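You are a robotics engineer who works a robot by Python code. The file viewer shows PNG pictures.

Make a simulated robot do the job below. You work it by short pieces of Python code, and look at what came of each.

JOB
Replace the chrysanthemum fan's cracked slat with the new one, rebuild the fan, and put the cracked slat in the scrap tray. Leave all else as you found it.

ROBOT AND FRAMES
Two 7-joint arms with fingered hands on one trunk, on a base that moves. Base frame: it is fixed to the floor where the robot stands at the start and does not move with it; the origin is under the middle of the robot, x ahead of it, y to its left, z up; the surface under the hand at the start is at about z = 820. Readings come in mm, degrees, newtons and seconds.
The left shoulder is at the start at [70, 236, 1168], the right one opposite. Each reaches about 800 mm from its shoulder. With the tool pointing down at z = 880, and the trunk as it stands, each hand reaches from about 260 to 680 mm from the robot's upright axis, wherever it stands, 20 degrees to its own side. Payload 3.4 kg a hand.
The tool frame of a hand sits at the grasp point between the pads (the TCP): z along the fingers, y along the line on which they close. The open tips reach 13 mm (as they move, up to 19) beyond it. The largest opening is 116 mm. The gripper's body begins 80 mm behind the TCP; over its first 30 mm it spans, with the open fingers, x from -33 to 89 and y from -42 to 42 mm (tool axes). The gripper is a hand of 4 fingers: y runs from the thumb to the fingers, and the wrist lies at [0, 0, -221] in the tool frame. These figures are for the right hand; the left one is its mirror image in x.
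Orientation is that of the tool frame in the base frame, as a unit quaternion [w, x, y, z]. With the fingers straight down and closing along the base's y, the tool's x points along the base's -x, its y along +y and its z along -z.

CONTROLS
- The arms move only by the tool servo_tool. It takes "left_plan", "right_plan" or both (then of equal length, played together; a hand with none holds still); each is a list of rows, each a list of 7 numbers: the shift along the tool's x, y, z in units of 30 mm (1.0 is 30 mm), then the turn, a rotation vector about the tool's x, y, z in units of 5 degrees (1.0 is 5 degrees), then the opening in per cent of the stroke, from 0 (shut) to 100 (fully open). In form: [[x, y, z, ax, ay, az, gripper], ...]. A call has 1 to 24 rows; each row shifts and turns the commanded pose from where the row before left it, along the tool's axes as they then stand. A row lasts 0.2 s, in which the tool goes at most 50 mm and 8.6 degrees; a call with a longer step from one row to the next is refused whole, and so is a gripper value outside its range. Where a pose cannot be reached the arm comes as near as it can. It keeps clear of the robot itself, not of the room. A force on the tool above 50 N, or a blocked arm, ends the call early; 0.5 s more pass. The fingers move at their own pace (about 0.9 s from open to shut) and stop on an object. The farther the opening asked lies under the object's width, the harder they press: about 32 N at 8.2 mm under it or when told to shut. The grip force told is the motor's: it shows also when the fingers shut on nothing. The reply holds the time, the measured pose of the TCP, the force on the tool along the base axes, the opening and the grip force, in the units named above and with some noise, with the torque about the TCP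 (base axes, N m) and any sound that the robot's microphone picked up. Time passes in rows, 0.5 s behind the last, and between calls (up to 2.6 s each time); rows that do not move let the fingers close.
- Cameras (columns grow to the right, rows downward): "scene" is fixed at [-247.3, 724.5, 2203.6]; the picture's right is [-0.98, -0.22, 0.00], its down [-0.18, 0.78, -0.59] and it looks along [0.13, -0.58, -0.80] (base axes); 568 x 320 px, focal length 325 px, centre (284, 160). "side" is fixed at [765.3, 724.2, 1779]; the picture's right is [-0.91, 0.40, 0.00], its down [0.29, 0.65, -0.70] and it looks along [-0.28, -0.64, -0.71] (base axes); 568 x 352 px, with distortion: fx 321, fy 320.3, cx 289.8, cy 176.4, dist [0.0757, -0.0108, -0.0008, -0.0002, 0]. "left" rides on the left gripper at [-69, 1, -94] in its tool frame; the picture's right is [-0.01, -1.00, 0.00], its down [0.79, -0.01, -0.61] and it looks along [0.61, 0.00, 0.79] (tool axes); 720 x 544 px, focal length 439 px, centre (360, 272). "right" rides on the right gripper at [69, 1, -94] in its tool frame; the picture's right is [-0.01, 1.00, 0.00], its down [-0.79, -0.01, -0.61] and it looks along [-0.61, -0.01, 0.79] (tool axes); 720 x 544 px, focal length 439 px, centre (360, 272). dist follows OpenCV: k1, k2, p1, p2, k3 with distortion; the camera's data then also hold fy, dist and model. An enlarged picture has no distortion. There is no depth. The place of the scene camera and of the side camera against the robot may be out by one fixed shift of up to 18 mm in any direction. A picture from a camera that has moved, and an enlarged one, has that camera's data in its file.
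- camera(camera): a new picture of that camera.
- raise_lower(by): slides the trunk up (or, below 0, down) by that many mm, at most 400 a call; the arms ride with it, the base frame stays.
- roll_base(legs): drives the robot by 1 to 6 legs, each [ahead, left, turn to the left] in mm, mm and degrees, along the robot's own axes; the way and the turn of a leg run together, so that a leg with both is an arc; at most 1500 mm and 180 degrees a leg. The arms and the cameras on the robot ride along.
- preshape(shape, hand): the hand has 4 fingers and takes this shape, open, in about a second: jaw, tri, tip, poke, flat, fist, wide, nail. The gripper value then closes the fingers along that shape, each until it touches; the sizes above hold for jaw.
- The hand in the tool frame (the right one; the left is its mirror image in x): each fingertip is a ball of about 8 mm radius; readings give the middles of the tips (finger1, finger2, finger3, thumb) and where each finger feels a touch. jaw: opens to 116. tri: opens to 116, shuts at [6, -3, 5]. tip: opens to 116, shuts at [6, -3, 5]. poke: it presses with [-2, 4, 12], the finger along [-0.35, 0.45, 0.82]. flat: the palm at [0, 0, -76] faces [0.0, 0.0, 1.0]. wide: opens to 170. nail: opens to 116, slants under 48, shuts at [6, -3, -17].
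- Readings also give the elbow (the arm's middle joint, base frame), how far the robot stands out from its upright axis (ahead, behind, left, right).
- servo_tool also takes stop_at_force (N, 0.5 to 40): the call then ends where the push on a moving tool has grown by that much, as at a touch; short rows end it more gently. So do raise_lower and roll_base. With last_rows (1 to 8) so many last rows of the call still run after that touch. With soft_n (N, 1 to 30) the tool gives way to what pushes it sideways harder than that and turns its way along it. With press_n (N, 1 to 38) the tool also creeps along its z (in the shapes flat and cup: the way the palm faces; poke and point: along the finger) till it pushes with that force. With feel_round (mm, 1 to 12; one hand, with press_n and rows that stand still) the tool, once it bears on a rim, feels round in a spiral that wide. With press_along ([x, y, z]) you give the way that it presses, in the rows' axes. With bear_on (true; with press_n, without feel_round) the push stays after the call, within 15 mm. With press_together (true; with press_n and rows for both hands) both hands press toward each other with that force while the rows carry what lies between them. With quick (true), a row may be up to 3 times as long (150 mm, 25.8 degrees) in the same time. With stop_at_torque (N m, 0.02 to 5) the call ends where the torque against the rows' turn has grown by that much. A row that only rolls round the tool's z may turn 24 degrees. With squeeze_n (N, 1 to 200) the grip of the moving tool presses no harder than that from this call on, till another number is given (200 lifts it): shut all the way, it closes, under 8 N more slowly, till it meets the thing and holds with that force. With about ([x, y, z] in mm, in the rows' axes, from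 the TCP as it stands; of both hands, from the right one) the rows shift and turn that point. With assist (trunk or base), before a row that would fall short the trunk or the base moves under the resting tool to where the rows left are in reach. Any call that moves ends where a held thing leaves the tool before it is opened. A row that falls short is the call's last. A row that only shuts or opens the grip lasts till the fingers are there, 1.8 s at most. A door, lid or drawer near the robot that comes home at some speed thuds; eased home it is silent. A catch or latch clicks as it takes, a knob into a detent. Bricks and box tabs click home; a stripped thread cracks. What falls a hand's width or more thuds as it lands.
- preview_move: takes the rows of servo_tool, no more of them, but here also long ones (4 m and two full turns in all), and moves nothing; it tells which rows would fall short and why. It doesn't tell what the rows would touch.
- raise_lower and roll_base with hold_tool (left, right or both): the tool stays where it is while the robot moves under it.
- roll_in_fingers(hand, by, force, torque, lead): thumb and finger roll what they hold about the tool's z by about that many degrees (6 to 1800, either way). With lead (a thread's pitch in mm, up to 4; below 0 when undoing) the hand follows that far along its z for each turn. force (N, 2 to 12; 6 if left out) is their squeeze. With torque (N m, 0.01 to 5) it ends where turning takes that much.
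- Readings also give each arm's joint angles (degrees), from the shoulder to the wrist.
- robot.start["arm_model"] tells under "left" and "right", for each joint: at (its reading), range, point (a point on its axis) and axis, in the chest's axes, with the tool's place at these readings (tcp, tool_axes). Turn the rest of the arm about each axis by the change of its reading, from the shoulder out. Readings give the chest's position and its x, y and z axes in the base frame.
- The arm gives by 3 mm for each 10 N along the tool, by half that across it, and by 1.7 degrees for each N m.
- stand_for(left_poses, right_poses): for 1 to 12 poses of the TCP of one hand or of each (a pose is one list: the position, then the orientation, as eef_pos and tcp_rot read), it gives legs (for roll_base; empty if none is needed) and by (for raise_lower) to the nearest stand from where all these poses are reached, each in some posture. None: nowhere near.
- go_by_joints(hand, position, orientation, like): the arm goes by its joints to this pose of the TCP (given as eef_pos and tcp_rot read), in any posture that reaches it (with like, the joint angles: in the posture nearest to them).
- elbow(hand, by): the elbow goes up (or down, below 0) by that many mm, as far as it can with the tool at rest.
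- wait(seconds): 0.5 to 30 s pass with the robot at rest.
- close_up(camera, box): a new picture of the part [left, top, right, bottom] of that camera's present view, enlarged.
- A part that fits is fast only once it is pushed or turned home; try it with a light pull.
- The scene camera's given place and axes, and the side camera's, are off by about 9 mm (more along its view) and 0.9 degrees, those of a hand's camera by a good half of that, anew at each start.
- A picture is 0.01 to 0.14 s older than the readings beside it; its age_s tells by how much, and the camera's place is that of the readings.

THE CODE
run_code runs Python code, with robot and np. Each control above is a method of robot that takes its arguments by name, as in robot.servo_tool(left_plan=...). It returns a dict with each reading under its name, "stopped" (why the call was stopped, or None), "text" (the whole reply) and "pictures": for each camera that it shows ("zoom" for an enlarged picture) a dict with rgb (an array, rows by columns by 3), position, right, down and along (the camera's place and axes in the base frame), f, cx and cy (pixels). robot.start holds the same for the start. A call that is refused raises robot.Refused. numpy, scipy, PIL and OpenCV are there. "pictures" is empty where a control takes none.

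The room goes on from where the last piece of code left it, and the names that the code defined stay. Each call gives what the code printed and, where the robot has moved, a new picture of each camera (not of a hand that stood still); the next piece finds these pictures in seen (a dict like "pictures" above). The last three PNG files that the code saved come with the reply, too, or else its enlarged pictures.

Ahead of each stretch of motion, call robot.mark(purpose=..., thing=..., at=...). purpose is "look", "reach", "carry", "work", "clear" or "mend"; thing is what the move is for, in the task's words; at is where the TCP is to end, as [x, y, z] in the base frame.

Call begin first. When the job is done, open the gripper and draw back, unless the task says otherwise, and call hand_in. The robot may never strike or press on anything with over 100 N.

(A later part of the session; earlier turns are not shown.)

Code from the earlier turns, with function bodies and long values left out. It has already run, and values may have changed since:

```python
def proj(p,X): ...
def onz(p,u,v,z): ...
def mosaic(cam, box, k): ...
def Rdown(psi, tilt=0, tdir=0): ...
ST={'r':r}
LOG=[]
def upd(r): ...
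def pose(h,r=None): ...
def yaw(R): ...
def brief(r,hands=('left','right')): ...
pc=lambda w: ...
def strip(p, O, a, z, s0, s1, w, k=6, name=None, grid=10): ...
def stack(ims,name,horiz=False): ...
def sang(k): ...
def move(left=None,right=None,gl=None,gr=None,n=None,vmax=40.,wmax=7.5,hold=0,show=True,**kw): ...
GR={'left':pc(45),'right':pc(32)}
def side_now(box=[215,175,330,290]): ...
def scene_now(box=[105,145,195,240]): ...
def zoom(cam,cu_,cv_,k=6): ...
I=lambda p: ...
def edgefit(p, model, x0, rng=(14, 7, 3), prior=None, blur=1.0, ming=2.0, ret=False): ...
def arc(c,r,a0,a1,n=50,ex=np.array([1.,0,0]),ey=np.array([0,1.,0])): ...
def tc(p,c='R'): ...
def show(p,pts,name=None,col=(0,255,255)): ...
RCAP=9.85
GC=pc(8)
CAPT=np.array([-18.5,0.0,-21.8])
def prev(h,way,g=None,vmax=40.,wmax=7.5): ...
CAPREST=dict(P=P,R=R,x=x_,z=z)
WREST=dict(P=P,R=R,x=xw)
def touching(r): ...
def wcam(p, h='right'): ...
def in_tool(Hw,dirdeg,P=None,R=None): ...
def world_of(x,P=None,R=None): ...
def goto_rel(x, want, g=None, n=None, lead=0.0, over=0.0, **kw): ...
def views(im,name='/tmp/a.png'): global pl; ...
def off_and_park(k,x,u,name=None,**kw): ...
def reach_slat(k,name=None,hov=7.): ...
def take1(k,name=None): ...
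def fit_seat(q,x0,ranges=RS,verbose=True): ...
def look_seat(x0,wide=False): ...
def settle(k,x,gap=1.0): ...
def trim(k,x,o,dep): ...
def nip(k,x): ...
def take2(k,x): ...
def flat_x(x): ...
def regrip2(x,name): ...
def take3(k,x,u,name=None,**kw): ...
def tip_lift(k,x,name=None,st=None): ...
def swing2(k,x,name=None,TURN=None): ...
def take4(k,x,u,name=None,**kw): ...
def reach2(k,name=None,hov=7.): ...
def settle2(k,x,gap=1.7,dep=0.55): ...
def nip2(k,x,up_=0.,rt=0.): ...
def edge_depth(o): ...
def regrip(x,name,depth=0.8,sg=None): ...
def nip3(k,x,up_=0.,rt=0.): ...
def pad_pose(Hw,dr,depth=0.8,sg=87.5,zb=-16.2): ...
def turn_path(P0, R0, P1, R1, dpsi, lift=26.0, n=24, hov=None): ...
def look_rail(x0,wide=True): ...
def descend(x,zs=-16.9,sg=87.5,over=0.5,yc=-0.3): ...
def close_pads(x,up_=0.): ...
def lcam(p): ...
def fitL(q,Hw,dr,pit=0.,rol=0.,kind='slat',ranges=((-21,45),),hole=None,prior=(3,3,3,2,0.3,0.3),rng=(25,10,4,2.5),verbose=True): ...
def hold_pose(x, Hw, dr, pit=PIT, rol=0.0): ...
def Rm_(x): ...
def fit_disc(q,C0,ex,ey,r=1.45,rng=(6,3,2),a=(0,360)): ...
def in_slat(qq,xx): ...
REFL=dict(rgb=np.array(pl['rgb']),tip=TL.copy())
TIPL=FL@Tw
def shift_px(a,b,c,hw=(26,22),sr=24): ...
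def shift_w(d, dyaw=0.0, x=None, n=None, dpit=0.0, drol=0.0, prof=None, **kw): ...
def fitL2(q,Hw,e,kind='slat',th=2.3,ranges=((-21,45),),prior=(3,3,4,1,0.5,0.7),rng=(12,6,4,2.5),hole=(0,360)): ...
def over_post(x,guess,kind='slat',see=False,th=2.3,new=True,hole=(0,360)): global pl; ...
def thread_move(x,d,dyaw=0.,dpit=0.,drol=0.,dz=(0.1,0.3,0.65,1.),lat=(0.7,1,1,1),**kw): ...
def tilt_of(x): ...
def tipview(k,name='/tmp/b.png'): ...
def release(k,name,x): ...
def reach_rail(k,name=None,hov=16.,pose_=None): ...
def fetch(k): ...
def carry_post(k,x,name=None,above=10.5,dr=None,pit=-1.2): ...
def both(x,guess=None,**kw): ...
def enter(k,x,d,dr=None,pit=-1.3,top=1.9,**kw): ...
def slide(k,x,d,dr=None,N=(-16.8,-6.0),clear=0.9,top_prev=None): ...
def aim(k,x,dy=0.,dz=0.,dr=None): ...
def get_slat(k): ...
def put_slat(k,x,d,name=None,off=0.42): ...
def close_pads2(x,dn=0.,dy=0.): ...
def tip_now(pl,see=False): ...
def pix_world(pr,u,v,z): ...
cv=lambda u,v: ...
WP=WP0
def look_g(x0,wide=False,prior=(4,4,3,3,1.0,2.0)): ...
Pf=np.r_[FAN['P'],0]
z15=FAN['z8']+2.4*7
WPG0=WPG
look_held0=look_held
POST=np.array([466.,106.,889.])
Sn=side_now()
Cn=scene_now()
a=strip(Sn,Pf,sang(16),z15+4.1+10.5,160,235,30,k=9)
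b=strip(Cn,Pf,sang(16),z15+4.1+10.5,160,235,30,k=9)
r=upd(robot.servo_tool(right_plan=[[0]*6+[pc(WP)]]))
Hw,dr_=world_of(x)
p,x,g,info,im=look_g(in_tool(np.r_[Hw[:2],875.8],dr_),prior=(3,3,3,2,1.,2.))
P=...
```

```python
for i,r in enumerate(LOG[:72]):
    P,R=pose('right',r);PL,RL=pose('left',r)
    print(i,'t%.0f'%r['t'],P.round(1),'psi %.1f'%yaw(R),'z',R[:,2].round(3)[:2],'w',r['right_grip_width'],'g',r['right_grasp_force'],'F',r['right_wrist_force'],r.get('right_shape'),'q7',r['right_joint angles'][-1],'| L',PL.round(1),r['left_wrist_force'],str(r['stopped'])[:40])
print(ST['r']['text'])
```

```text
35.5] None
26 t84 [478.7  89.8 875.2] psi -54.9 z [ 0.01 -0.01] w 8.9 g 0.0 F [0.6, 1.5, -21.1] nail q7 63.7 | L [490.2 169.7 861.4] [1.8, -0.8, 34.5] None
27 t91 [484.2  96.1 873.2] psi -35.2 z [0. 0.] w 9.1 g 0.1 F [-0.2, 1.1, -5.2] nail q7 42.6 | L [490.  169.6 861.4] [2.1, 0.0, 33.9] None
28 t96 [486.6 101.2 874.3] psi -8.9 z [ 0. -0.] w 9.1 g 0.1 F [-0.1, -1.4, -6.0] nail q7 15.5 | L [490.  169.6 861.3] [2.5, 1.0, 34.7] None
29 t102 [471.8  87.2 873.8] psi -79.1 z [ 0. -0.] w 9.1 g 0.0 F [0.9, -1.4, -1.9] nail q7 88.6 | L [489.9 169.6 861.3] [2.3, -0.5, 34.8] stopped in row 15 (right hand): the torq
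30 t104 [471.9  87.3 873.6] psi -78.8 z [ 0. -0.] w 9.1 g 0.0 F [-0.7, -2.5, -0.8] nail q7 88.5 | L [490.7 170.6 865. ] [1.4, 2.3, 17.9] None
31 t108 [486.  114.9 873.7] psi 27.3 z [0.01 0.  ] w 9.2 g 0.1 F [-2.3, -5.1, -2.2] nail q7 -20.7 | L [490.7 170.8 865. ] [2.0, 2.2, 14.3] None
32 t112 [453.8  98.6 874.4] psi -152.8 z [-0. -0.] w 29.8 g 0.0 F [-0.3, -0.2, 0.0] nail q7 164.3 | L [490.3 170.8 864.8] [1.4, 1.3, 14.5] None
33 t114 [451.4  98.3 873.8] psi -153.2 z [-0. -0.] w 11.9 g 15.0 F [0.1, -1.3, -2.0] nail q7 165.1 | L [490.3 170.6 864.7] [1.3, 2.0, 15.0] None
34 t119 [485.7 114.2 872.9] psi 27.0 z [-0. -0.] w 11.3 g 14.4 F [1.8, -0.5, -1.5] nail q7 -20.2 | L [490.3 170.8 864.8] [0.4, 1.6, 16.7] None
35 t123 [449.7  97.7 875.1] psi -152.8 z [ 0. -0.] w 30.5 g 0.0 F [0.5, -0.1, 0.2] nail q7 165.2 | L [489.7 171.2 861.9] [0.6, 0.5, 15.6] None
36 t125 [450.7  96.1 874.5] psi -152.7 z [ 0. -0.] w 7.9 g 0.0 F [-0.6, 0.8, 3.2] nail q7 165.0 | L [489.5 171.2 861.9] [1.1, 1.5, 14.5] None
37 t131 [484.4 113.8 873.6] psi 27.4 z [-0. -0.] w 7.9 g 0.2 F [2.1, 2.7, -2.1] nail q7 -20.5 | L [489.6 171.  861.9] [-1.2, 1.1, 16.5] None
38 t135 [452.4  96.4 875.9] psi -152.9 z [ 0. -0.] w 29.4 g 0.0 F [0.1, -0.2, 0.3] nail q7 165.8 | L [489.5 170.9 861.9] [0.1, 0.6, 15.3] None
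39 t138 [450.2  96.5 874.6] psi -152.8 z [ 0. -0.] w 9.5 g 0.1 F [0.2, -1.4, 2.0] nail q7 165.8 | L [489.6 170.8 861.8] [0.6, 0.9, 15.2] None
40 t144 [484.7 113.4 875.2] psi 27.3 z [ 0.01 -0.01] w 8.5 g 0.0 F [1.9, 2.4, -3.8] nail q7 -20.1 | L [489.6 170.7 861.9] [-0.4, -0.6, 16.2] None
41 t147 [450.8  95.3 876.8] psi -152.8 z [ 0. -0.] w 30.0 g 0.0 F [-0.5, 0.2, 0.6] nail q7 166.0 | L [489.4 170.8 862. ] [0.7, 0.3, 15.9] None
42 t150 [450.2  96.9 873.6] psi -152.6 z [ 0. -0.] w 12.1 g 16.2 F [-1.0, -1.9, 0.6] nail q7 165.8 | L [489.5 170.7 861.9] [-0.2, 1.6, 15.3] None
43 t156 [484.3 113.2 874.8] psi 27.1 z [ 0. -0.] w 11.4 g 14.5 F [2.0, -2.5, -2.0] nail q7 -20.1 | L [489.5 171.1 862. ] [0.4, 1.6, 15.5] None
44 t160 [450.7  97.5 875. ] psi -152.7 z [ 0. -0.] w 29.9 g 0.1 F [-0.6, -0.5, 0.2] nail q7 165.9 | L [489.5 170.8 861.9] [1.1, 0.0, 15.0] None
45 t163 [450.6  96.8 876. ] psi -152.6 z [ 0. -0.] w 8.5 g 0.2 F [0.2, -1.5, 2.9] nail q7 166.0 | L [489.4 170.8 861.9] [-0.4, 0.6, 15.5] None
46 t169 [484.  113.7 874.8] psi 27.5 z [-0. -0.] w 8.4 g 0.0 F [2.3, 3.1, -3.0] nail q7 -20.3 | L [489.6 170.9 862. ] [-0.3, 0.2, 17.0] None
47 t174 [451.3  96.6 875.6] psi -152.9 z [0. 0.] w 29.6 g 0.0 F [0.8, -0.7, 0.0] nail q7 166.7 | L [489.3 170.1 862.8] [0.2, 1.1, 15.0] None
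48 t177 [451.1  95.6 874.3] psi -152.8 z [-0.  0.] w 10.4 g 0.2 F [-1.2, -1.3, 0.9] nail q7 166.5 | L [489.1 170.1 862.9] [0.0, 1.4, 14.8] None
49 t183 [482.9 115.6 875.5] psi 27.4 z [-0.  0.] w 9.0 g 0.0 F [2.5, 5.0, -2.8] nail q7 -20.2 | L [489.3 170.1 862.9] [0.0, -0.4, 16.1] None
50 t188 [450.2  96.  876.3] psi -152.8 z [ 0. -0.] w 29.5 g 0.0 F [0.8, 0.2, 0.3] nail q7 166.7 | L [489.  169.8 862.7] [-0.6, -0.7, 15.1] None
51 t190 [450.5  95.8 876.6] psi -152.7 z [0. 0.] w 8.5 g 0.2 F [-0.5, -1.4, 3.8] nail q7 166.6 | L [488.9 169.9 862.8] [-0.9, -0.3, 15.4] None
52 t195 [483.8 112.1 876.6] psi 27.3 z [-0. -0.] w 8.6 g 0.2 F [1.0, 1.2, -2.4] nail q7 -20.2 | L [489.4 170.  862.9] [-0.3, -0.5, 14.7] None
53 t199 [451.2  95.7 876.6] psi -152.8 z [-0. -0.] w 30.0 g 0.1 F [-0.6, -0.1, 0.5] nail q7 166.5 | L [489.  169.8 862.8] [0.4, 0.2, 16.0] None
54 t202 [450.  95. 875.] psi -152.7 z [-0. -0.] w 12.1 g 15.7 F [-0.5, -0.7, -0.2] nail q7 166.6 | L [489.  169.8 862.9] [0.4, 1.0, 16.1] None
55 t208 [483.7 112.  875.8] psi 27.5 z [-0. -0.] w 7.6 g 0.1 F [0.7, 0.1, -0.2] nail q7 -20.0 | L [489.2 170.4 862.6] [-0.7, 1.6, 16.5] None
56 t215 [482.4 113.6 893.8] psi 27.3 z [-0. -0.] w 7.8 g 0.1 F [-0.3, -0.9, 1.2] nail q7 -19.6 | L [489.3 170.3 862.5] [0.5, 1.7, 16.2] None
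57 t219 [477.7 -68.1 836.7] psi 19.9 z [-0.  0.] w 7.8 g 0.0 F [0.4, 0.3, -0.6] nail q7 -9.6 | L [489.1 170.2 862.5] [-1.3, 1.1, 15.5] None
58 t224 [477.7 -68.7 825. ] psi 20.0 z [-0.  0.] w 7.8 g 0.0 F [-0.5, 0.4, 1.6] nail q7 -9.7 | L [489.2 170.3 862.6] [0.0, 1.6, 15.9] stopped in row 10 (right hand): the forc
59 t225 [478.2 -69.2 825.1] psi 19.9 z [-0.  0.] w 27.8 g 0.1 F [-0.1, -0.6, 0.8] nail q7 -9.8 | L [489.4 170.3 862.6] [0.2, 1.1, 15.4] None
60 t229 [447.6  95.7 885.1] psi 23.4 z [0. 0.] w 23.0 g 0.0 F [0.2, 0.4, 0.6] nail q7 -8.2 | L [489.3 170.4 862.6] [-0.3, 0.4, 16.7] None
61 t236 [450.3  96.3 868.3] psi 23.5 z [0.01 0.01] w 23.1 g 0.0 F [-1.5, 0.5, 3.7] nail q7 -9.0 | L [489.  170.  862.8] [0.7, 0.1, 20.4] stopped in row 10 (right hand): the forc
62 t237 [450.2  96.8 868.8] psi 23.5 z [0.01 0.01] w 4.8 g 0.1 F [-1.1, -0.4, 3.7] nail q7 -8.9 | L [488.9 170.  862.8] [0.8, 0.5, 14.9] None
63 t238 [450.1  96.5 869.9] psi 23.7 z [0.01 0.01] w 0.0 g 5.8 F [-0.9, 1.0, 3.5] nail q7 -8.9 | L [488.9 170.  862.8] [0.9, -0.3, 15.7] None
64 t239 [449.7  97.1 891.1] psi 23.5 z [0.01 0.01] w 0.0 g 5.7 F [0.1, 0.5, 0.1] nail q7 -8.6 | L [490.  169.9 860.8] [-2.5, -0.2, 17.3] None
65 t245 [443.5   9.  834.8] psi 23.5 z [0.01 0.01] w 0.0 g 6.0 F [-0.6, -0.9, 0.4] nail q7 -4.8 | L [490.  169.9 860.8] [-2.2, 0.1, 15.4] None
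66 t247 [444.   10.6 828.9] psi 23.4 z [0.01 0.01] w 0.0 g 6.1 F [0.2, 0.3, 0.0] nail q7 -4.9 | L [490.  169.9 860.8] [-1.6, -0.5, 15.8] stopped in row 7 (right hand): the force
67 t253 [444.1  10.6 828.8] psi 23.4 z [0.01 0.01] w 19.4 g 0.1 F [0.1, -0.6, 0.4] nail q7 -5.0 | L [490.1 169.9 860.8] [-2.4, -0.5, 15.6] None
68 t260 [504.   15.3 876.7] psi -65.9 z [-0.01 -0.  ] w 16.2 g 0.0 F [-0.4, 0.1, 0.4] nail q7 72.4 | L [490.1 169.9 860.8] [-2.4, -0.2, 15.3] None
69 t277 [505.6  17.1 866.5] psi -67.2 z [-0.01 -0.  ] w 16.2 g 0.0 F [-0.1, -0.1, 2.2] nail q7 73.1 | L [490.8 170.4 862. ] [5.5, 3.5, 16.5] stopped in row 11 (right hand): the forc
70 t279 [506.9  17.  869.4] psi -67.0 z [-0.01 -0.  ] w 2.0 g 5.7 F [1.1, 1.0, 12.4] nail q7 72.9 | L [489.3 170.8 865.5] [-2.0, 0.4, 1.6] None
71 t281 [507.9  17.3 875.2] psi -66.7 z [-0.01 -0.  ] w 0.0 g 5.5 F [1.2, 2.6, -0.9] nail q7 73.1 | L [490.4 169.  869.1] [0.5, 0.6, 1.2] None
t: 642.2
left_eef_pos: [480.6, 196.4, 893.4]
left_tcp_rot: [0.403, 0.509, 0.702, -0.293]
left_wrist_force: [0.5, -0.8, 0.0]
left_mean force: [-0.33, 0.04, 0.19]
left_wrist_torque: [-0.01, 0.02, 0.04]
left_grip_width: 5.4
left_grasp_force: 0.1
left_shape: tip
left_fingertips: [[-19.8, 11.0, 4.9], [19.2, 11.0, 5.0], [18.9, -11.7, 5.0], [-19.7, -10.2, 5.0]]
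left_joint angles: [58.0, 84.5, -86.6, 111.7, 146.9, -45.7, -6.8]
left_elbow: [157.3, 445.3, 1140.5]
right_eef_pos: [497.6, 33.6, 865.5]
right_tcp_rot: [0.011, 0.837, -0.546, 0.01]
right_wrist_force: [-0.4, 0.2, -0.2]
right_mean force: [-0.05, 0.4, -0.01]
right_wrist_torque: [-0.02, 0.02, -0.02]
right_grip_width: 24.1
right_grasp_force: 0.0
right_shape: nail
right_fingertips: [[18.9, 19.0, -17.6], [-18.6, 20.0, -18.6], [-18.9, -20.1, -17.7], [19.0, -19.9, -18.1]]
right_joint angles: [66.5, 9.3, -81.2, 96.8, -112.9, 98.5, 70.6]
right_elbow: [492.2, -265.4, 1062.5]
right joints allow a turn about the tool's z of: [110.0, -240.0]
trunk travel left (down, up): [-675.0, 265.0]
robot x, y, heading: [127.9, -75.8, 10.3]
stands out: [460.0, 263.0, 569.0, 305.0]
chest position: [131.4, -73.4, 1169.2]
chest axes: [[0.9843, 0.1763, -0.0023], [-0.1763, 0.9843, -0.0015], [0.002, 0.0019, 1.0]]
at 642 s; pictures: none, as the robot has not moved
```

```python
for i,r in enumerate(LOG[:27]):
    P,R=pose('right',r);PL,RL=pose('left',r)
    print(i,'t%.0f'%r['t'],P.round(1),'psi %.1f'%yaw(R),'w',r['right_grip_width'],'g',r['right_grasp_force'],'F',r['right_wrist_force'],r.get('right_shape'),'| L',PL.round(1),r['left_wrist_force'],str(r['stopped'])[:30])
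pr=robot.camera(camera='right')['pictures']['right'];pl0=robot.camera(camera='left')['pictures']['left']
stack([I(pr),I(pl0)],'/tmp/a.png',True)
ps=mosaic('side',[250,90,430,230],5);I(ps).save('/tmp/b.png')
```

```text
0 t4 [ 698.   -88.9 1063.4] psi -169.8 w 115.9 g 0.0 F [-0.3, -0.2, 0.1] nail | L [ 556.3  300.7 1119.2] [-0.4, 0.5, -0.5] None
1 t8 [497.2  20.3 975.4] psi -67.0 w 31.1 g 0.3 F [-0.3, 0.3, -0.1] nail | L [435.6 196.8 972.4] [-0.1, -0.9, -0.6] None
2 t9 [497.4  20.3 975.4] psi -66.9 w 31.1 g 0.1 F [-0.1, -0.4, -0.3] nail | L [435.5 196.8 972.4] [0.4, -0.5, 0.1] None
3 t11 [502.4  40.7 879.5] psi -66.6 w 0.2 g 32.0 F [-0.3, -0.1, -0.6] nail | L [458.3 131.4 932.1] [-0.2, 0.6, -0.5] None
4 t13 [497.1  38.6 864.7] psi -66.6 w 0.2 g 31.6 F [-0.3, -0.7, 16.4] nail | L [457.8 131.  931.9] [0.2, -0.4, 0.9] None
5 t15 [497.1  39.  864.4] psi -66.6 w 0.2 g 32.5 F [0.3, -1.2, 14.5] nail | L [467.9  98.4 909.1] [0.1, 0.3, 0.1] None
6 t24 [498.6  36.6 865.8] psi -66.9 w 0.2 g 31.8 F [5.4, -10.1, 15.5] nail | L [469.3 105.2 908.8] [-4.7, 11.1, 1.5] None
7 t30 [496.9  39.2 866.6] psi -66.6 w 0.2 g 31.9 F [1.6, -3.1, 13.7] nail | L [465.8 114.  909.1] [-0.5, -0.1, 0.0] None
8 t32 [496.5  37.5 890. ] psi -66.6 w 22.1 g 0.1 F [-1.0, -0.1, 0.3] nail | L [466.3 114.4 908.9] [-0.2, -0.1, -0.3] None
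9 t34 [496.4  37.3 890.3] psi -66.6 w 23.0 g 0.1 F [-0.6, -0.2, 0.1] nail | L [489.8 179.9 878.1] [0.3, -0.8, -0.1] None
10 t37 [496.2  37.4 890.3] psi -66.6 w 23.0 g 0.1 F [0.9, -0.3, 0.1] nail | L [489.4 176.4 870. ] [-0.4, 1.1, 2.9] None
11 t39 [496.2  37.4 890.4] psi -66.6 w 23.0 g 0.0 F [-0.4, -0.5, 1.0] nail | L [489.7 169.6 869.3] [0.5, 2.0, 4.6] None
12 t40 [474.1  91.8 875.1] psi -54.9 w 33.1 g 0.1 F [-0.7, 0.4, -0.5] nail | L [489.8 169.7 869.3] [-0.8, 0.3, 3.0] None
13 t42 [470.8  86.1 874.1] psi -55.0 w 33.4 g 0.0 F [0.8, 1.7, 0.0] nail | L [489.8 169.6 869.4] [-0.3, -0.3, 3.0] None
14 t43 [467.2  83.3 875.1] psi -55.0 w 34.1 g 0.0 F [1.7, 1.5, 0.1] nail | L [491.7 169.7 866.9] [-0.2, -0.6, 1.2] None
15 t45 [479.8  86.4 875. ] psi -55.0 w 33.2 g 0.0 F [-0.4, -0.1, 0.1] nail | L [491.9 170.4 865. ] [-0.1, 0.6, 4.3] None
16 t46 [480.   86.5 875. ] psi -55.0 w 32.9 g 0.1 F [0.4, -0.7, 0.2] nail | L [485.1 171.  864.9] [0.3, -0.8, 3.1] None
17 t48 [487.   91.  875.2] psi -54.9 w 33.5 g 0.1 F [-1.5, -1.4, 0.5] nail | L [485.  171.1 864.9] [1.2, -0.3, 2.0] None
18 t49 [492.6  92.7 874.3] psi -54.9 w 33.2 g 0.1 F [-1.2, -1.3, -1.0] nail | L [484.8 171.9 865.4] [-0.3, 0.0, 2.3] None
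19 t63 [482.9  89.4 873.7] psi -55.0 w 27.1 g 0.1 F [0.1, -0.4, -0.2] nail | L [484.8 171.9 865.4] [-0.3, 0.7, 2.9] None
20 t65 [482.4  89.2 873.9] psi -55.0 w 26.8 g 0.1 F [0.2, 0.0, -1.0] nail | L [486.7 171.2 863.2] [-0.5, 1.5, 16.0] None
21 t71 [480.5  90.2 874.7] psi -55.0 w 9.1 g 0.1 F [-1.0, -1.2, 3.6] nail | L [486.7 171.2 863.2] [-0.6, 1.7, 14.8] None
22 t76 [480.6  89.9 874.7] psi -55.2 w 8.8 g 0.1 F [-0.3, 1.1, -7.2] nail | L [486.9 171.3 863.3] [-1.7, -0.2, 12.7] stopped in row 6 (right hand):
23 t79 [479.5  91.1 873.4] psi -55.2 w 8.9 g 0.0 F [-2.0, -0.2, -6.3] nail | L [490.2 171.4 862. ] [0.9, 1.1, 24.7] None
24 t81 [479.4  90.9 873.3] psi -55.2 w 9.1 g 0.0 F [-0.9, 0.9, -3.4] nail | L [490.3 171.4 862. ] [3.8, 1.2, 25.0] stopped in row 6 (right hand):
25 t82 [479.4  90.9 873.1] psi -55.2 w 9.1 g 0.1 F [-0.8, 2.0, -3.9] nail | L [490.7 171.3 861.8] [1.9, -1.2, 35.5] None
26 t84 [478.7  89.8 875.2] psi -54.9 w 8.9 g 0.0 F [0.6, 1.5, -21.1] nail | L [490.2 169.7 861.4] [1.8, -0.8, 34.5] None
at 642 s; pictures: a.png, b.png
```

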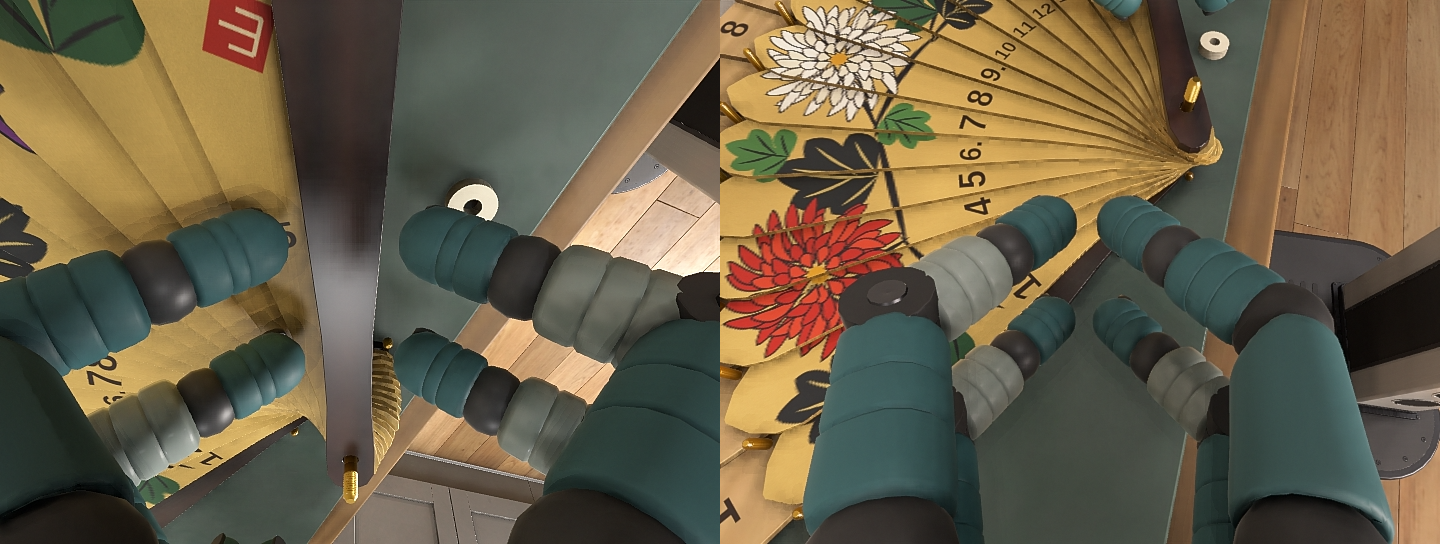

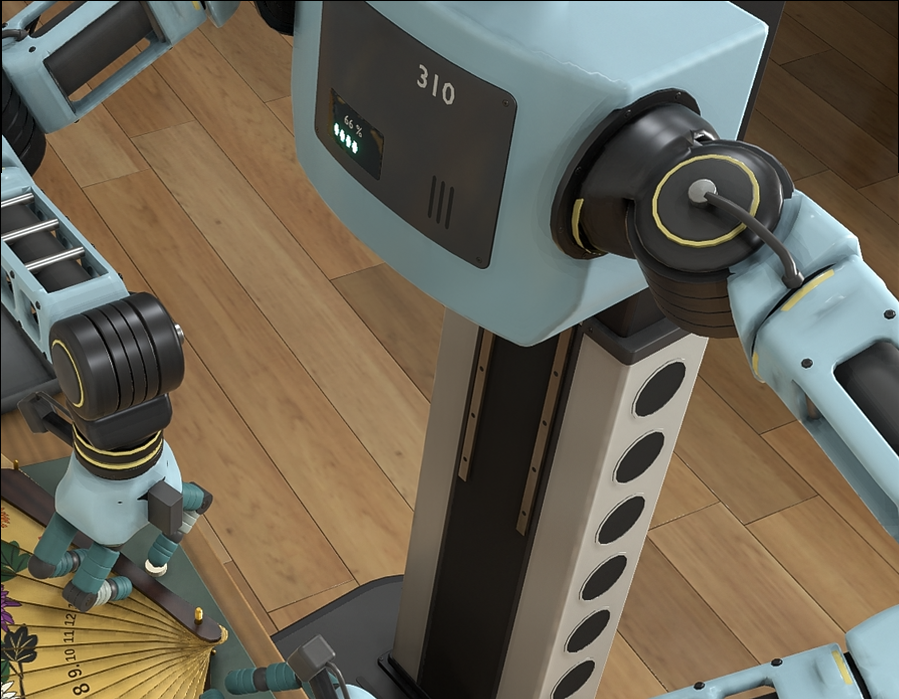

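```python
z1=zoom('right',472,203,6);w1=wcam(z1)
c0=onz(w1,360,272,838.5);print(c0)
WT=838.5
def wmod(y): return arc([y[0],y[1],y[2]],8.0,0,360,60)
best=None
for dx in (-2,0,2):
  for dy in (-2,0,2):
    x,info=edgefit(w1,lambda y:(lambda a,b:(np.vstack([a[0],b[0]]),np.vstack([a[1],b[1]])))(arc(y,8.,0,360,60),arc(y,3.,0,360,24)),[c0[0]+dx,c0[1]+dy,WT],rng=(20,8,3),prior=[4,4,3])
    if best is None or info['inl']>best[1]['inl']: best=(x,info)
print(best)
im1=show(w1,[arc(best[0],8,0,360,60)[0],arc(best[0],3,0,360,24)[0]])
z2=zoom('left',494,46,6);w2=wcam(z2,'left');c2=onz(w2,*proj(w2,np.array([[463.1,16.6,WT]]))[0],WT)
im2=show(w2,[arc([463.1,16.6,WT],8,0,360,40)[0]])
stack([im1,im2],'/tmp/a.png',True)
print(WREST,CAPREST,RCAP,POST,TIPL,REFL['u'],REFL['ring'])
import os,glob,time
print(sorted([(os.path.basename(f),int(time.time()-os.path.getmtime(f))) for f in glob.glob('/tmp/*.png')],key=lambda a:a[1]))
```

```text
[464.07  14.21 838.5 ]
(array([462.32,  16.06, 837.21]), {'n': 58, 'inl': 55, 'med': 0.31})
{'P': array([444.1,  10.6, 828.8]), 'R': array([[ 0.92,  0.4 ,  0.01],
       [ 0.4 , -0.92,  0.01],
       [ 0.01, -0.  , -1.  ]]), 'x': array([19.91,  2.01, -9.62])} {'P': array([478.2, -69.2, 825.1]), 'R': array([[ 0.94,  0.34, -0.  ],
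       [ 0.34, -0.94,  0.  ],
       [-0.  , -0.  , -1.  ]]), 'x': array([-17.98,   0.17, -19.02]), 'z': {'position': array([543.5, -46.1, 919.8]), 'right': array([ 0.33, -0.94, -0.  ]), 'down': array([-0.75, -0.27,  0.61]), 'along': array([-0.57, -0.2 , -0.79]), 'f': 1754.3, 'cx': 404.0, 'cy': 0.0, 'age_s': 0.026, 'rgb': array([[[ 46,  66,  64],
        [ 46,  66,  64],
        [ 43,  63,  61],
        ...,
        [122, 141, 139],
        [123, 142, 140],
        [126, 144, 142]],

       [[ 44,  65,  64],
        [ 45,  65,  63],
        [ 44,  64,  61],
        ...,
        [125, 143, 142],
        [125, 144, 142],
        [125, 144, 142]],

       [[ 45,  65,  64],
        [ 45,  66,  64],
        [ 45,  65,  62],
        ...,
        [127, 144, 144],
        [128, 146, 145],
        [125, 144, 142]],

       ...,

       [[ 36,  31,  27],
        [ 36,  30,  26],
        [ 36,  31,  26],
        ...,
        [168, 134, 102],
        [170, 136, 104],
        [170, 136, 104]],

       [[ 36,  31,  27],
        [ 36,  30,  26],
        [ 36,  30,  26],
        ...,
        [169, 135, 103],
        [170, 136, 104],
        [169, 134, 103]],

       [[ 34,  30,  25],
        [ 37,  30,  26],
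        [ 36,  30,  26],
        ...,
        [170, 135, 104],
        [170, 135, 104],
        [170, 135, 103]]], shape=(544, 720, 3), dtype=uint8)}} 9.85 [466. 106. 889.] [ 467.73  -98.34 -888.23] [704.8  317.75] [676.73 403.11]
[('a.png', 0), ('b.png', 43), ('c.png', 2281)]
at 642 s; pictures: a.png
```

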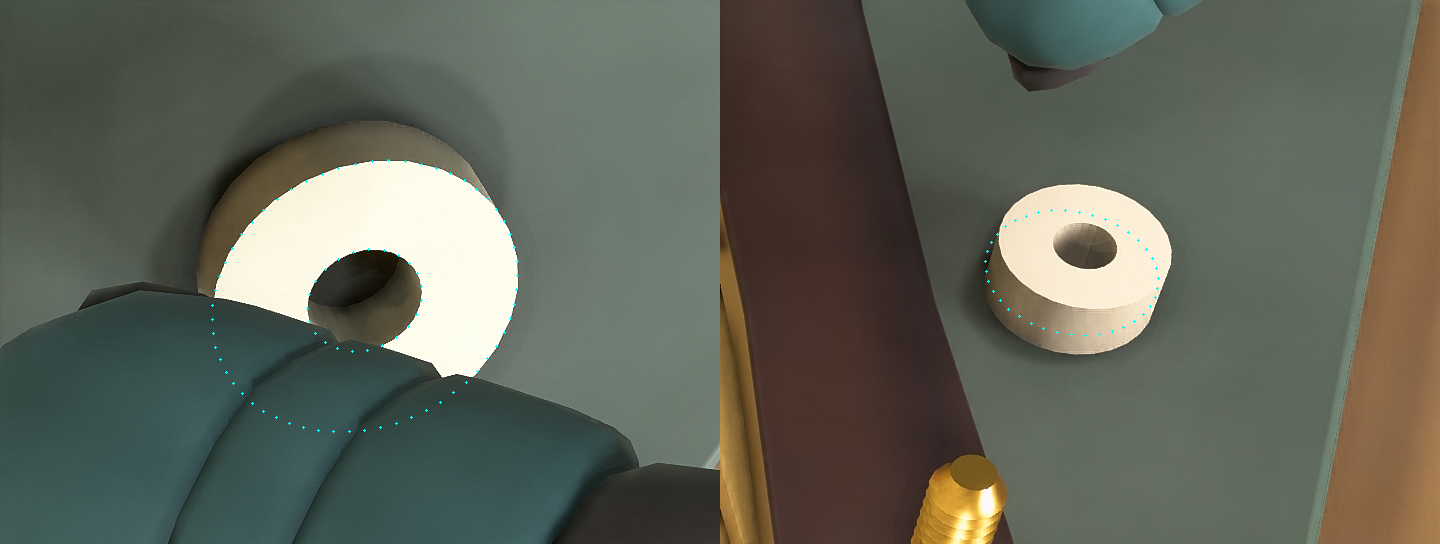

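```python
WASH=np.array([462.3,16.1,837.6]);P,R=pose('right')
Rw_=Rdown(23.4);Pw_=WASH-Rw_@np.array([19.,0,0]);Pw_[2]=843
way=[(P+[0,0,20],R),(np.r_[(P[:2]*0.35+Pw_[:2]*0.65),886],Rdown(-5)),(np.r_[Pw_[:2],872],Rw_),(Pw_,Rw_)]
prev('right',way,vmax=25,wmax=8)
robot.mark(purpose='reach',thing='washer',at=Pw_.tolist())
r=move(right=way,vmax=25,wmax=8)
def wmodel(y,a=(0,360)):
    A=arc(y,8.,a[0],a[1],60);B=arc(y,3.,0,360,24);return np.vstack([A[0],B[0]]),np.vstack([A[1],B[1]])
def look_w(x0,k=5,prior=(4,4,3)):
    u=proj(tc(seenR0),np.array([x0]))[0] if False else None
    p=mosaic('right',[270,130,450,400],4);q=tc(p);best=None
    for dx in (-3,0,3):
      for dy in (-2,0,2):
        x,info=edgefit(q,wmodel,np.array(x0)+[dx,dy,0],rng=(16,7,3),prior=prior)
        if best is None or (info['inl'],-info['med'])>(best[1]['inl'],-best[1]['med']): best=(x,info)
    x,info=best;P,R=pose('right');print('washer in tool',x,'world',P+R@x,info)
    return p,x,info,show(q,[wmodel(x)[0]])
P,R=pose('right');p,xw,info,im=look_w(R.T@(WASH-P));im.save('/tmp/a.png')
```

```text
15 every row is in reach
right fingertips at the last pose, as now bent (base frame): [[470.0, -1.0, 862.0], [436.0, -16.0, 862.0], [420.0, 20.0, 862.0], [455.0, 35.0, 862.0]]
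t 645.6 stopped None
  right [445.2   9.8 845.4] yaw 23.07 z [-0.0, 0.002, -1.0] F [0.0, -0.3, -0.3] T [-0.03, 0.0, -0.01] w 24.3 g 0.0
    tips [[19.4, 18.0, -17.1], [-19.3, 20.4, -16.4], [-18.9, -20.1, -17.7], [19.0, -19.9, -18.1]] q [70.6, 15.1, -92.0, 110.1, -110.2, 89.8, -7.5]
  | right joints allow a turn about the tool's z of: [190.0, -160.0]
washer in tool [17.82  1.9   6.84] world [462.34  15.05 838.57] {'n': 84, 'inl': 83, 'med': 0.25}
at 646 s; pictures: scene, right, side, a.png
```

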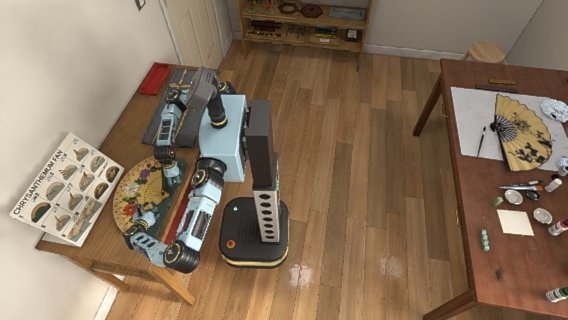

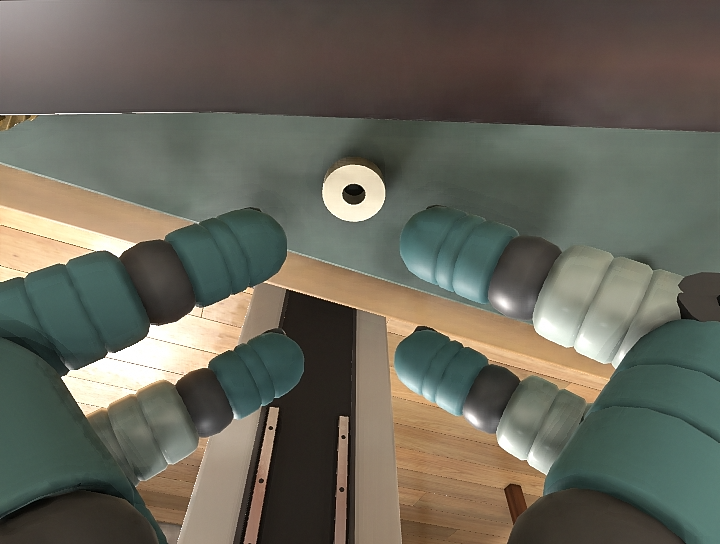

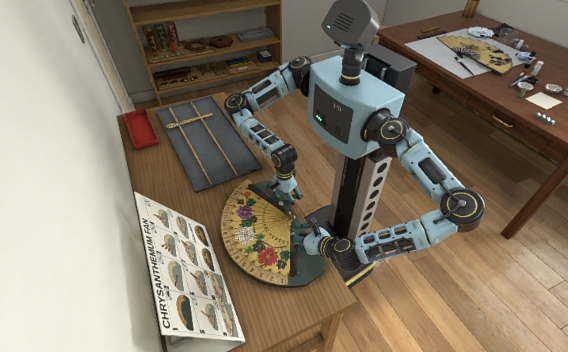

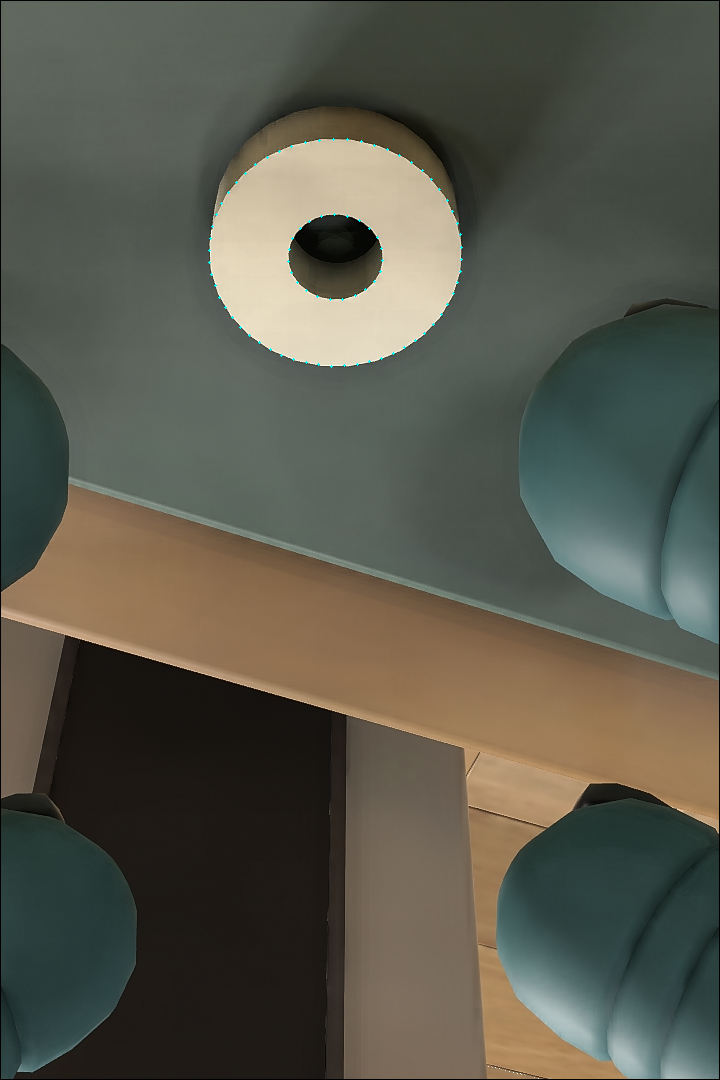

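```python
P,R=pose('right');want=np.array([19.1,-0.4,-10.6]);d=xw-want
robot.mark(purpose='reach',thing='washer',at=(P+R@d).tolist())
r=goto_rel(np.r_[xw,0,0,0],(want,np.eye(3)),n=6);brief(r,('right',));print(r.get('right_touch'))
p,xw,info,im=look_w(want);im.save('/tmp/a.png')
```

```text
move: down 17.44 side [-1.28  2.3   0.  ] turn [0. 0. 0.]
t 647.2 stopped None
  right [444.4   6.9 826.4] yaw 23.07 z [-0.0, 0.002, -1.0] F [-0.6, -0.3, -0.2] T [0.03, 0.02, 0.02] w 24.3 g 0.1
    tips [[19.4, 18.0, -17.1], [-19.3, 20.4, -16.4], [-18.9, -20.1, -17.7], [19.0, -19.9, -18.1]] q [69.2, 15.5, -93.8, 109.5, -112.3, 87.9, -7.9]
  | right joints allow a turn about the tool's z of: [200.0, -170.0]
None
washer in tool [ 19.83  -0.24 -10.87] world [462.56  14.88 837.28] {'n': 84, 'inl': 83, 'med': 0.29}
at 647 s; pictures: scene, right, side, a.png
```

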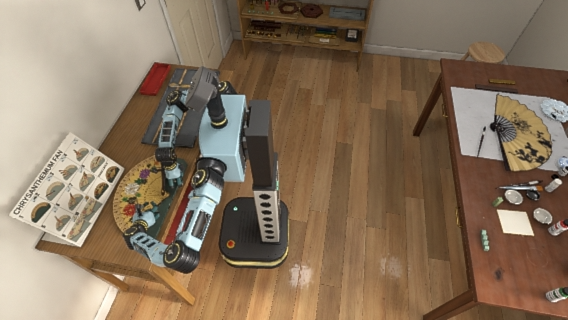

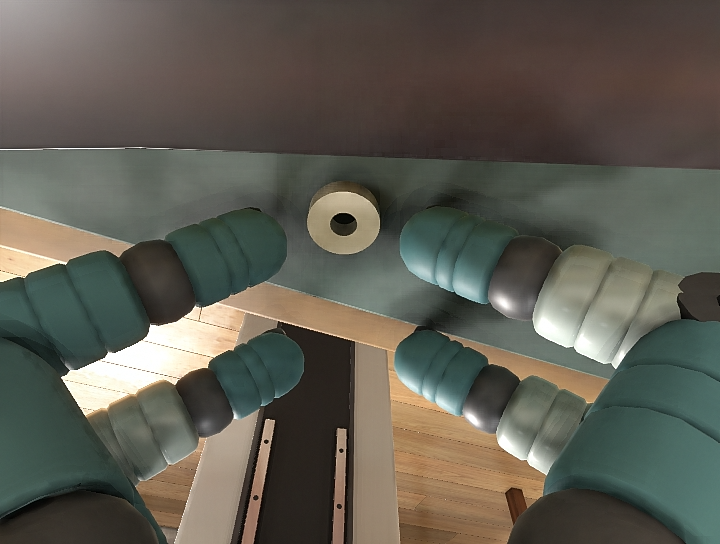

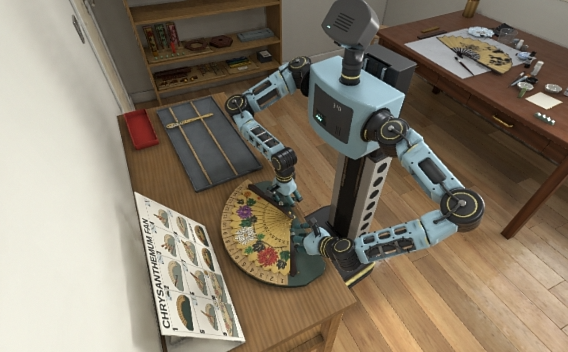

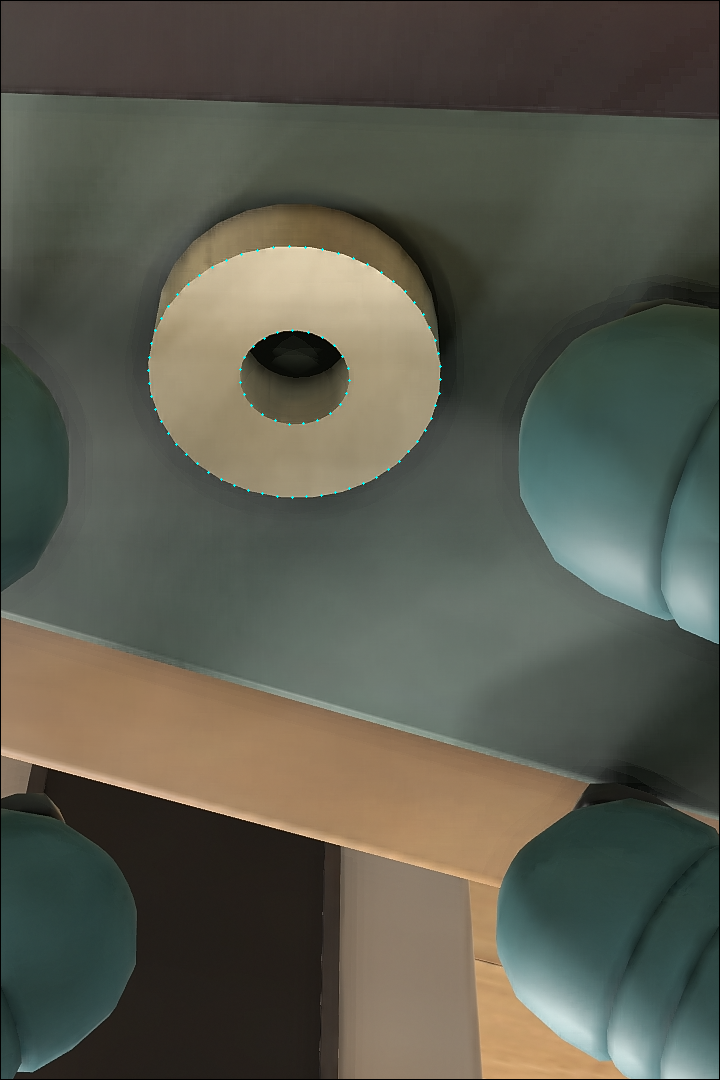

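```python
P,R=pose('right')
robot.mark(purpose='reach',thing='washer: pinch',at=P.tolist())
r=upd(robot.servo_tool(right_plan=[[0]*6+[0.]]*6,squeeze_n=6,press_n=2));GR['right']=0.
brief(r,('right',));print(r.get('right_touch'))
p,xw,info,im=look_w(np.array([19.8,0,-9.8]));im.save('/tmp/a.png')
```

```text
t 649.3 stopped None
  right [443.9   7.1 827.5] yaw 23.07 z [0.002, 0.002, -1.0] F [0.0, 0.5, 4.0] T [0.02, -0.07, -0.01] w 3.9 g 6.0
    tips [[19.4, 10.1, -17.6], [-18.9, 5.3, -18.3], [-18.9, -7.0, -18.0], [19.6, -11.7, -17.5]] q [69.2, 15.5, -93.8, 109.6, -112.3, 87.9, -7.8]
  | left_mean force: [0.02, -0.13, -0.12]
  | right_mean force: [0.14, 0.12, 2.94]
  | right_touch: [[17.8, 5.9, -9.5], -, -, [21.1, -7.7, -10.0]]
  | right joints allow a turn about the tool's z of: [200.0, -170.0]
[[17.8, 5.9, -9.5], None, None, [21.1, -7.7, -10.0]]
washer in tool [ 20.04  -0.88 -10.37] world [461.97  15.74 837.92] {'n': 52, 'inl': 50, 'med': 0.25}
at 649 s; pictures: scene, right, side, a.png
```

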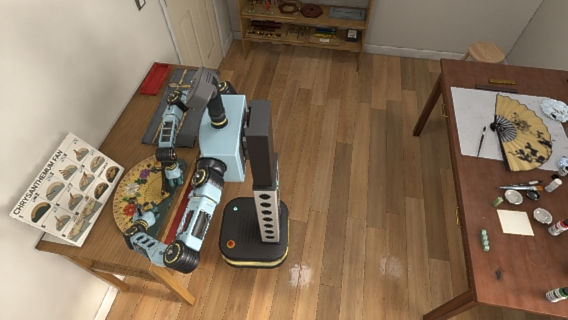

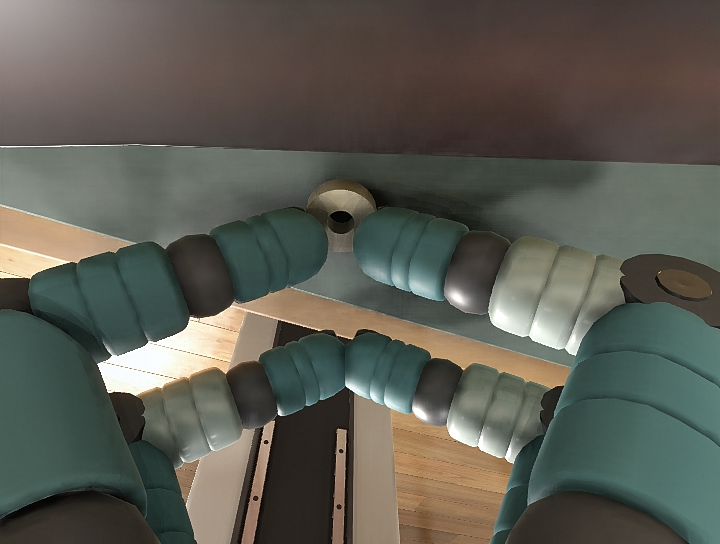

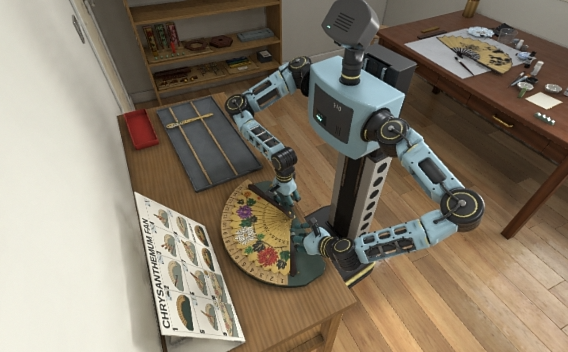

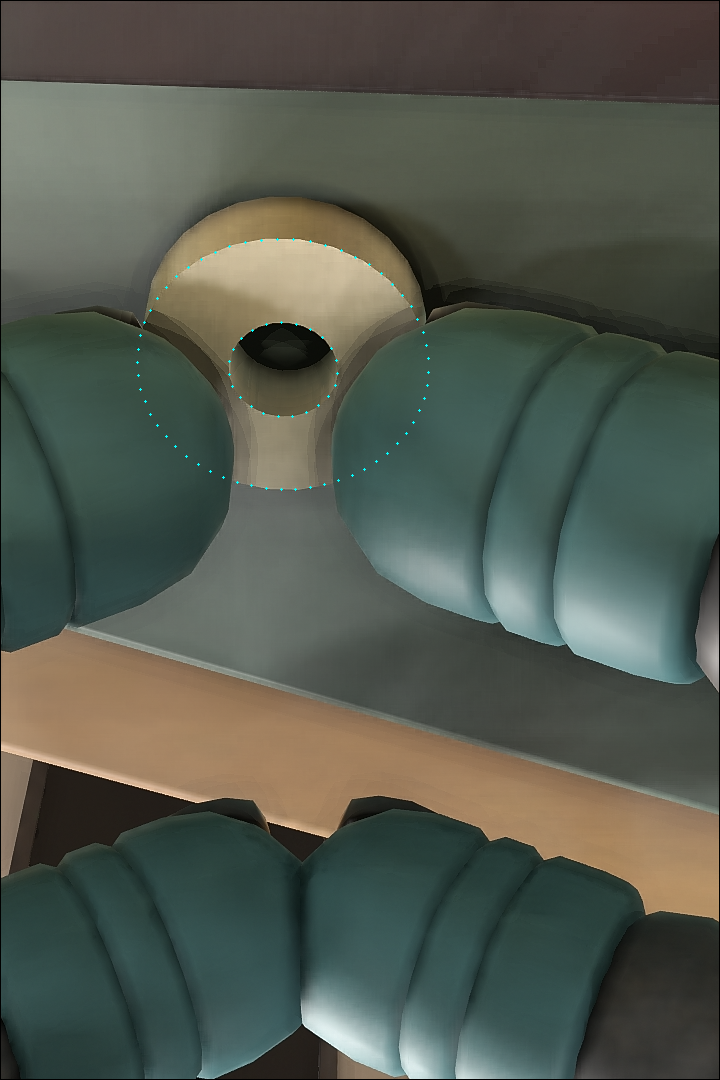

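```python
P,R=pose('right')
robot.mark(purpose='carry',thing='washer',at=(P+[0,0,12]).tolist())
r=upd(robot.servo_tool(right_plan=[[0,0,-a/30,0,0,0,0.] for a in (0.5,0.4,0.3,0.3,0.5,1.5,3.5,3.5,1.5)]))
brief(r,('right',));print(r.get('right_touch'))
p,xw,info,im=look_w(np.array([19.8,0,-9.6]));im.save('/tmp/a.png')
```

```text
t 651.5 stopped None
  right [444.4   5.5 839.3] yaw 22.96 z [-0.0, 0.002, -1.0] F [-0.1, -0.2, 0.3] T [0.0, 0.03, 0.01] w 2.8 g 6.1
    tips [[18.1, 9.4, -16.9], [-18.9, 5.3, -18.3], [-18.9, -7.0, -18.0], [18.9, -11.3, -17.3]] q [70.2, 15.8, -92.6, 110.7, -110.9, 89.1, -7.4]
  | right_touch: [[18.8, 7.6, -9.0], -, -, [21.2, -8.3, -9.0]]
  | right joints allow a turn about the tool's z of: [200.0, -160.0]
[[18.8, 7.6, -9.0], None, None, [21.2, -8.3, -9.0]]
washer in tool [19.66 -0.98 -9.27] world [462.13  14.05 848.58] {'n': 55, 'inl': 52, 'med': 0.24}
at 651 s; pictures: scene, right, side, a.png
```

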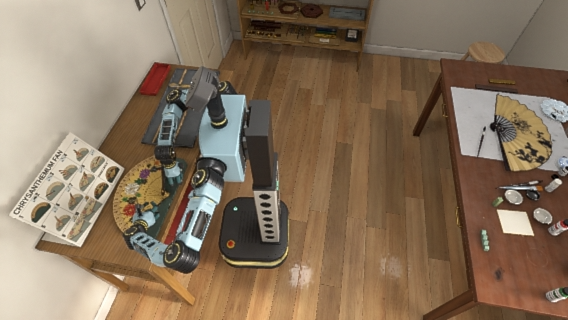

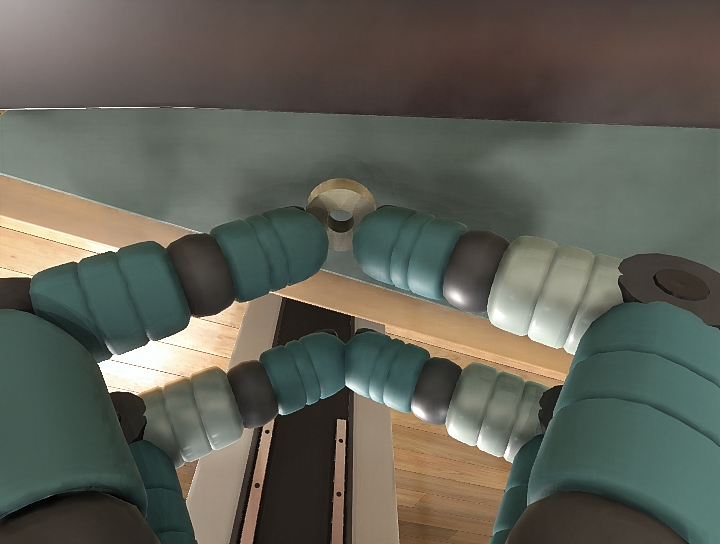

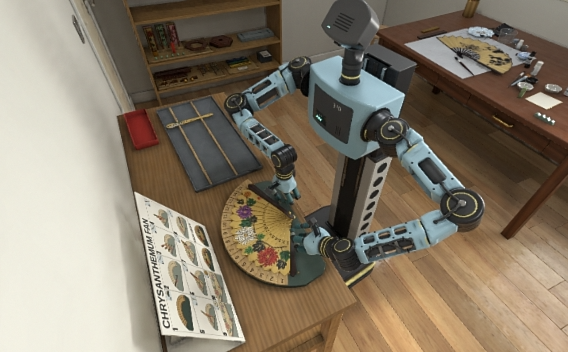

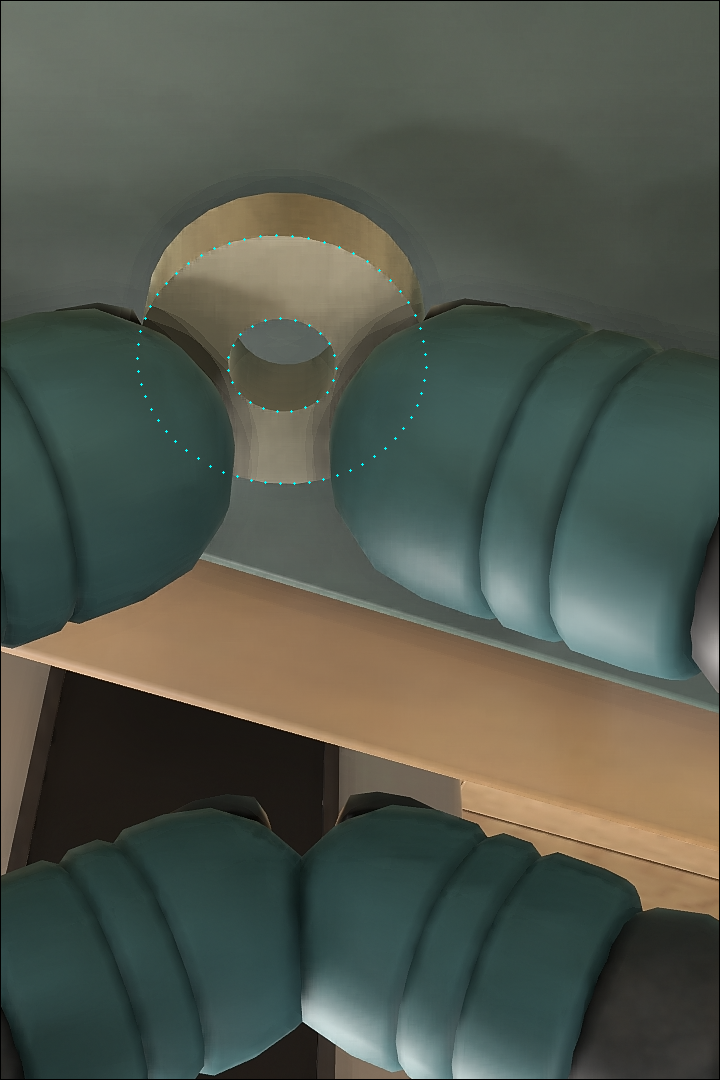

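```python
P,R=pose('right');R1=Rdown(50);T1=np.array([465.8,105.6,909.]);P1=T1-R1@xw
way=[(P+[0,5,38],Rdown(26)),(np.r_[P[:2]*0.45+P1[:2]*0.55,P1[2]+1],Rdown(39)),(P1,R1)]
prev('right',way,vmax=22,wmax=6)
robot.mark(purpose='carry',thing='washer',at=P1.tolist())
r=move(right=way,vmax=22,wmax=6)
p,xw,info,im=look_w(xw);pl=mosaic('left',[300,0,580,190],4);stack([im,I(pl)],'/tmp/a.png',True)
```

```text
8 every row is in reach
right fingertips at the last pose, as now bent (base frame): [[473.0, 100.0, 916.0], [446.0, 73.0, 917.0], [436.0, 81.0, 917.0], [458.0, 113.0, 916.0]]
t 653.6 stopped None
  right [454.6  91.2 900.4] yaw 50.05 z [0.0, 0.0, -1.0] F [0.5, 0.8, 0.6] T [-0.02, -0.01, -0.01] w 2.8 g 6.2
    tips [[18.1, 9.4, -16.9], [-18.9, 5.3, -18.3], [-18.9, -7.0, -18.0], [18.9, -11.3, -17.3]] q [78.1, -1.1, -87.9, 92.6, -101.9, 92.6, -36.7]
  | right_touch: [[19.3, 6.1, -9.1], -, -, [20.8, -9.2, -9.1]]
  | right joints allow a turn about the tool's z of: [220.0, -130.0]
washer in tool [19.5  -1.12 -8.93] world [466.26 106.86 909.33] {'n': 56, 'inl': 51, 'med': 0.42}
at 654 s; pictures: scene, right, side, a.png
```

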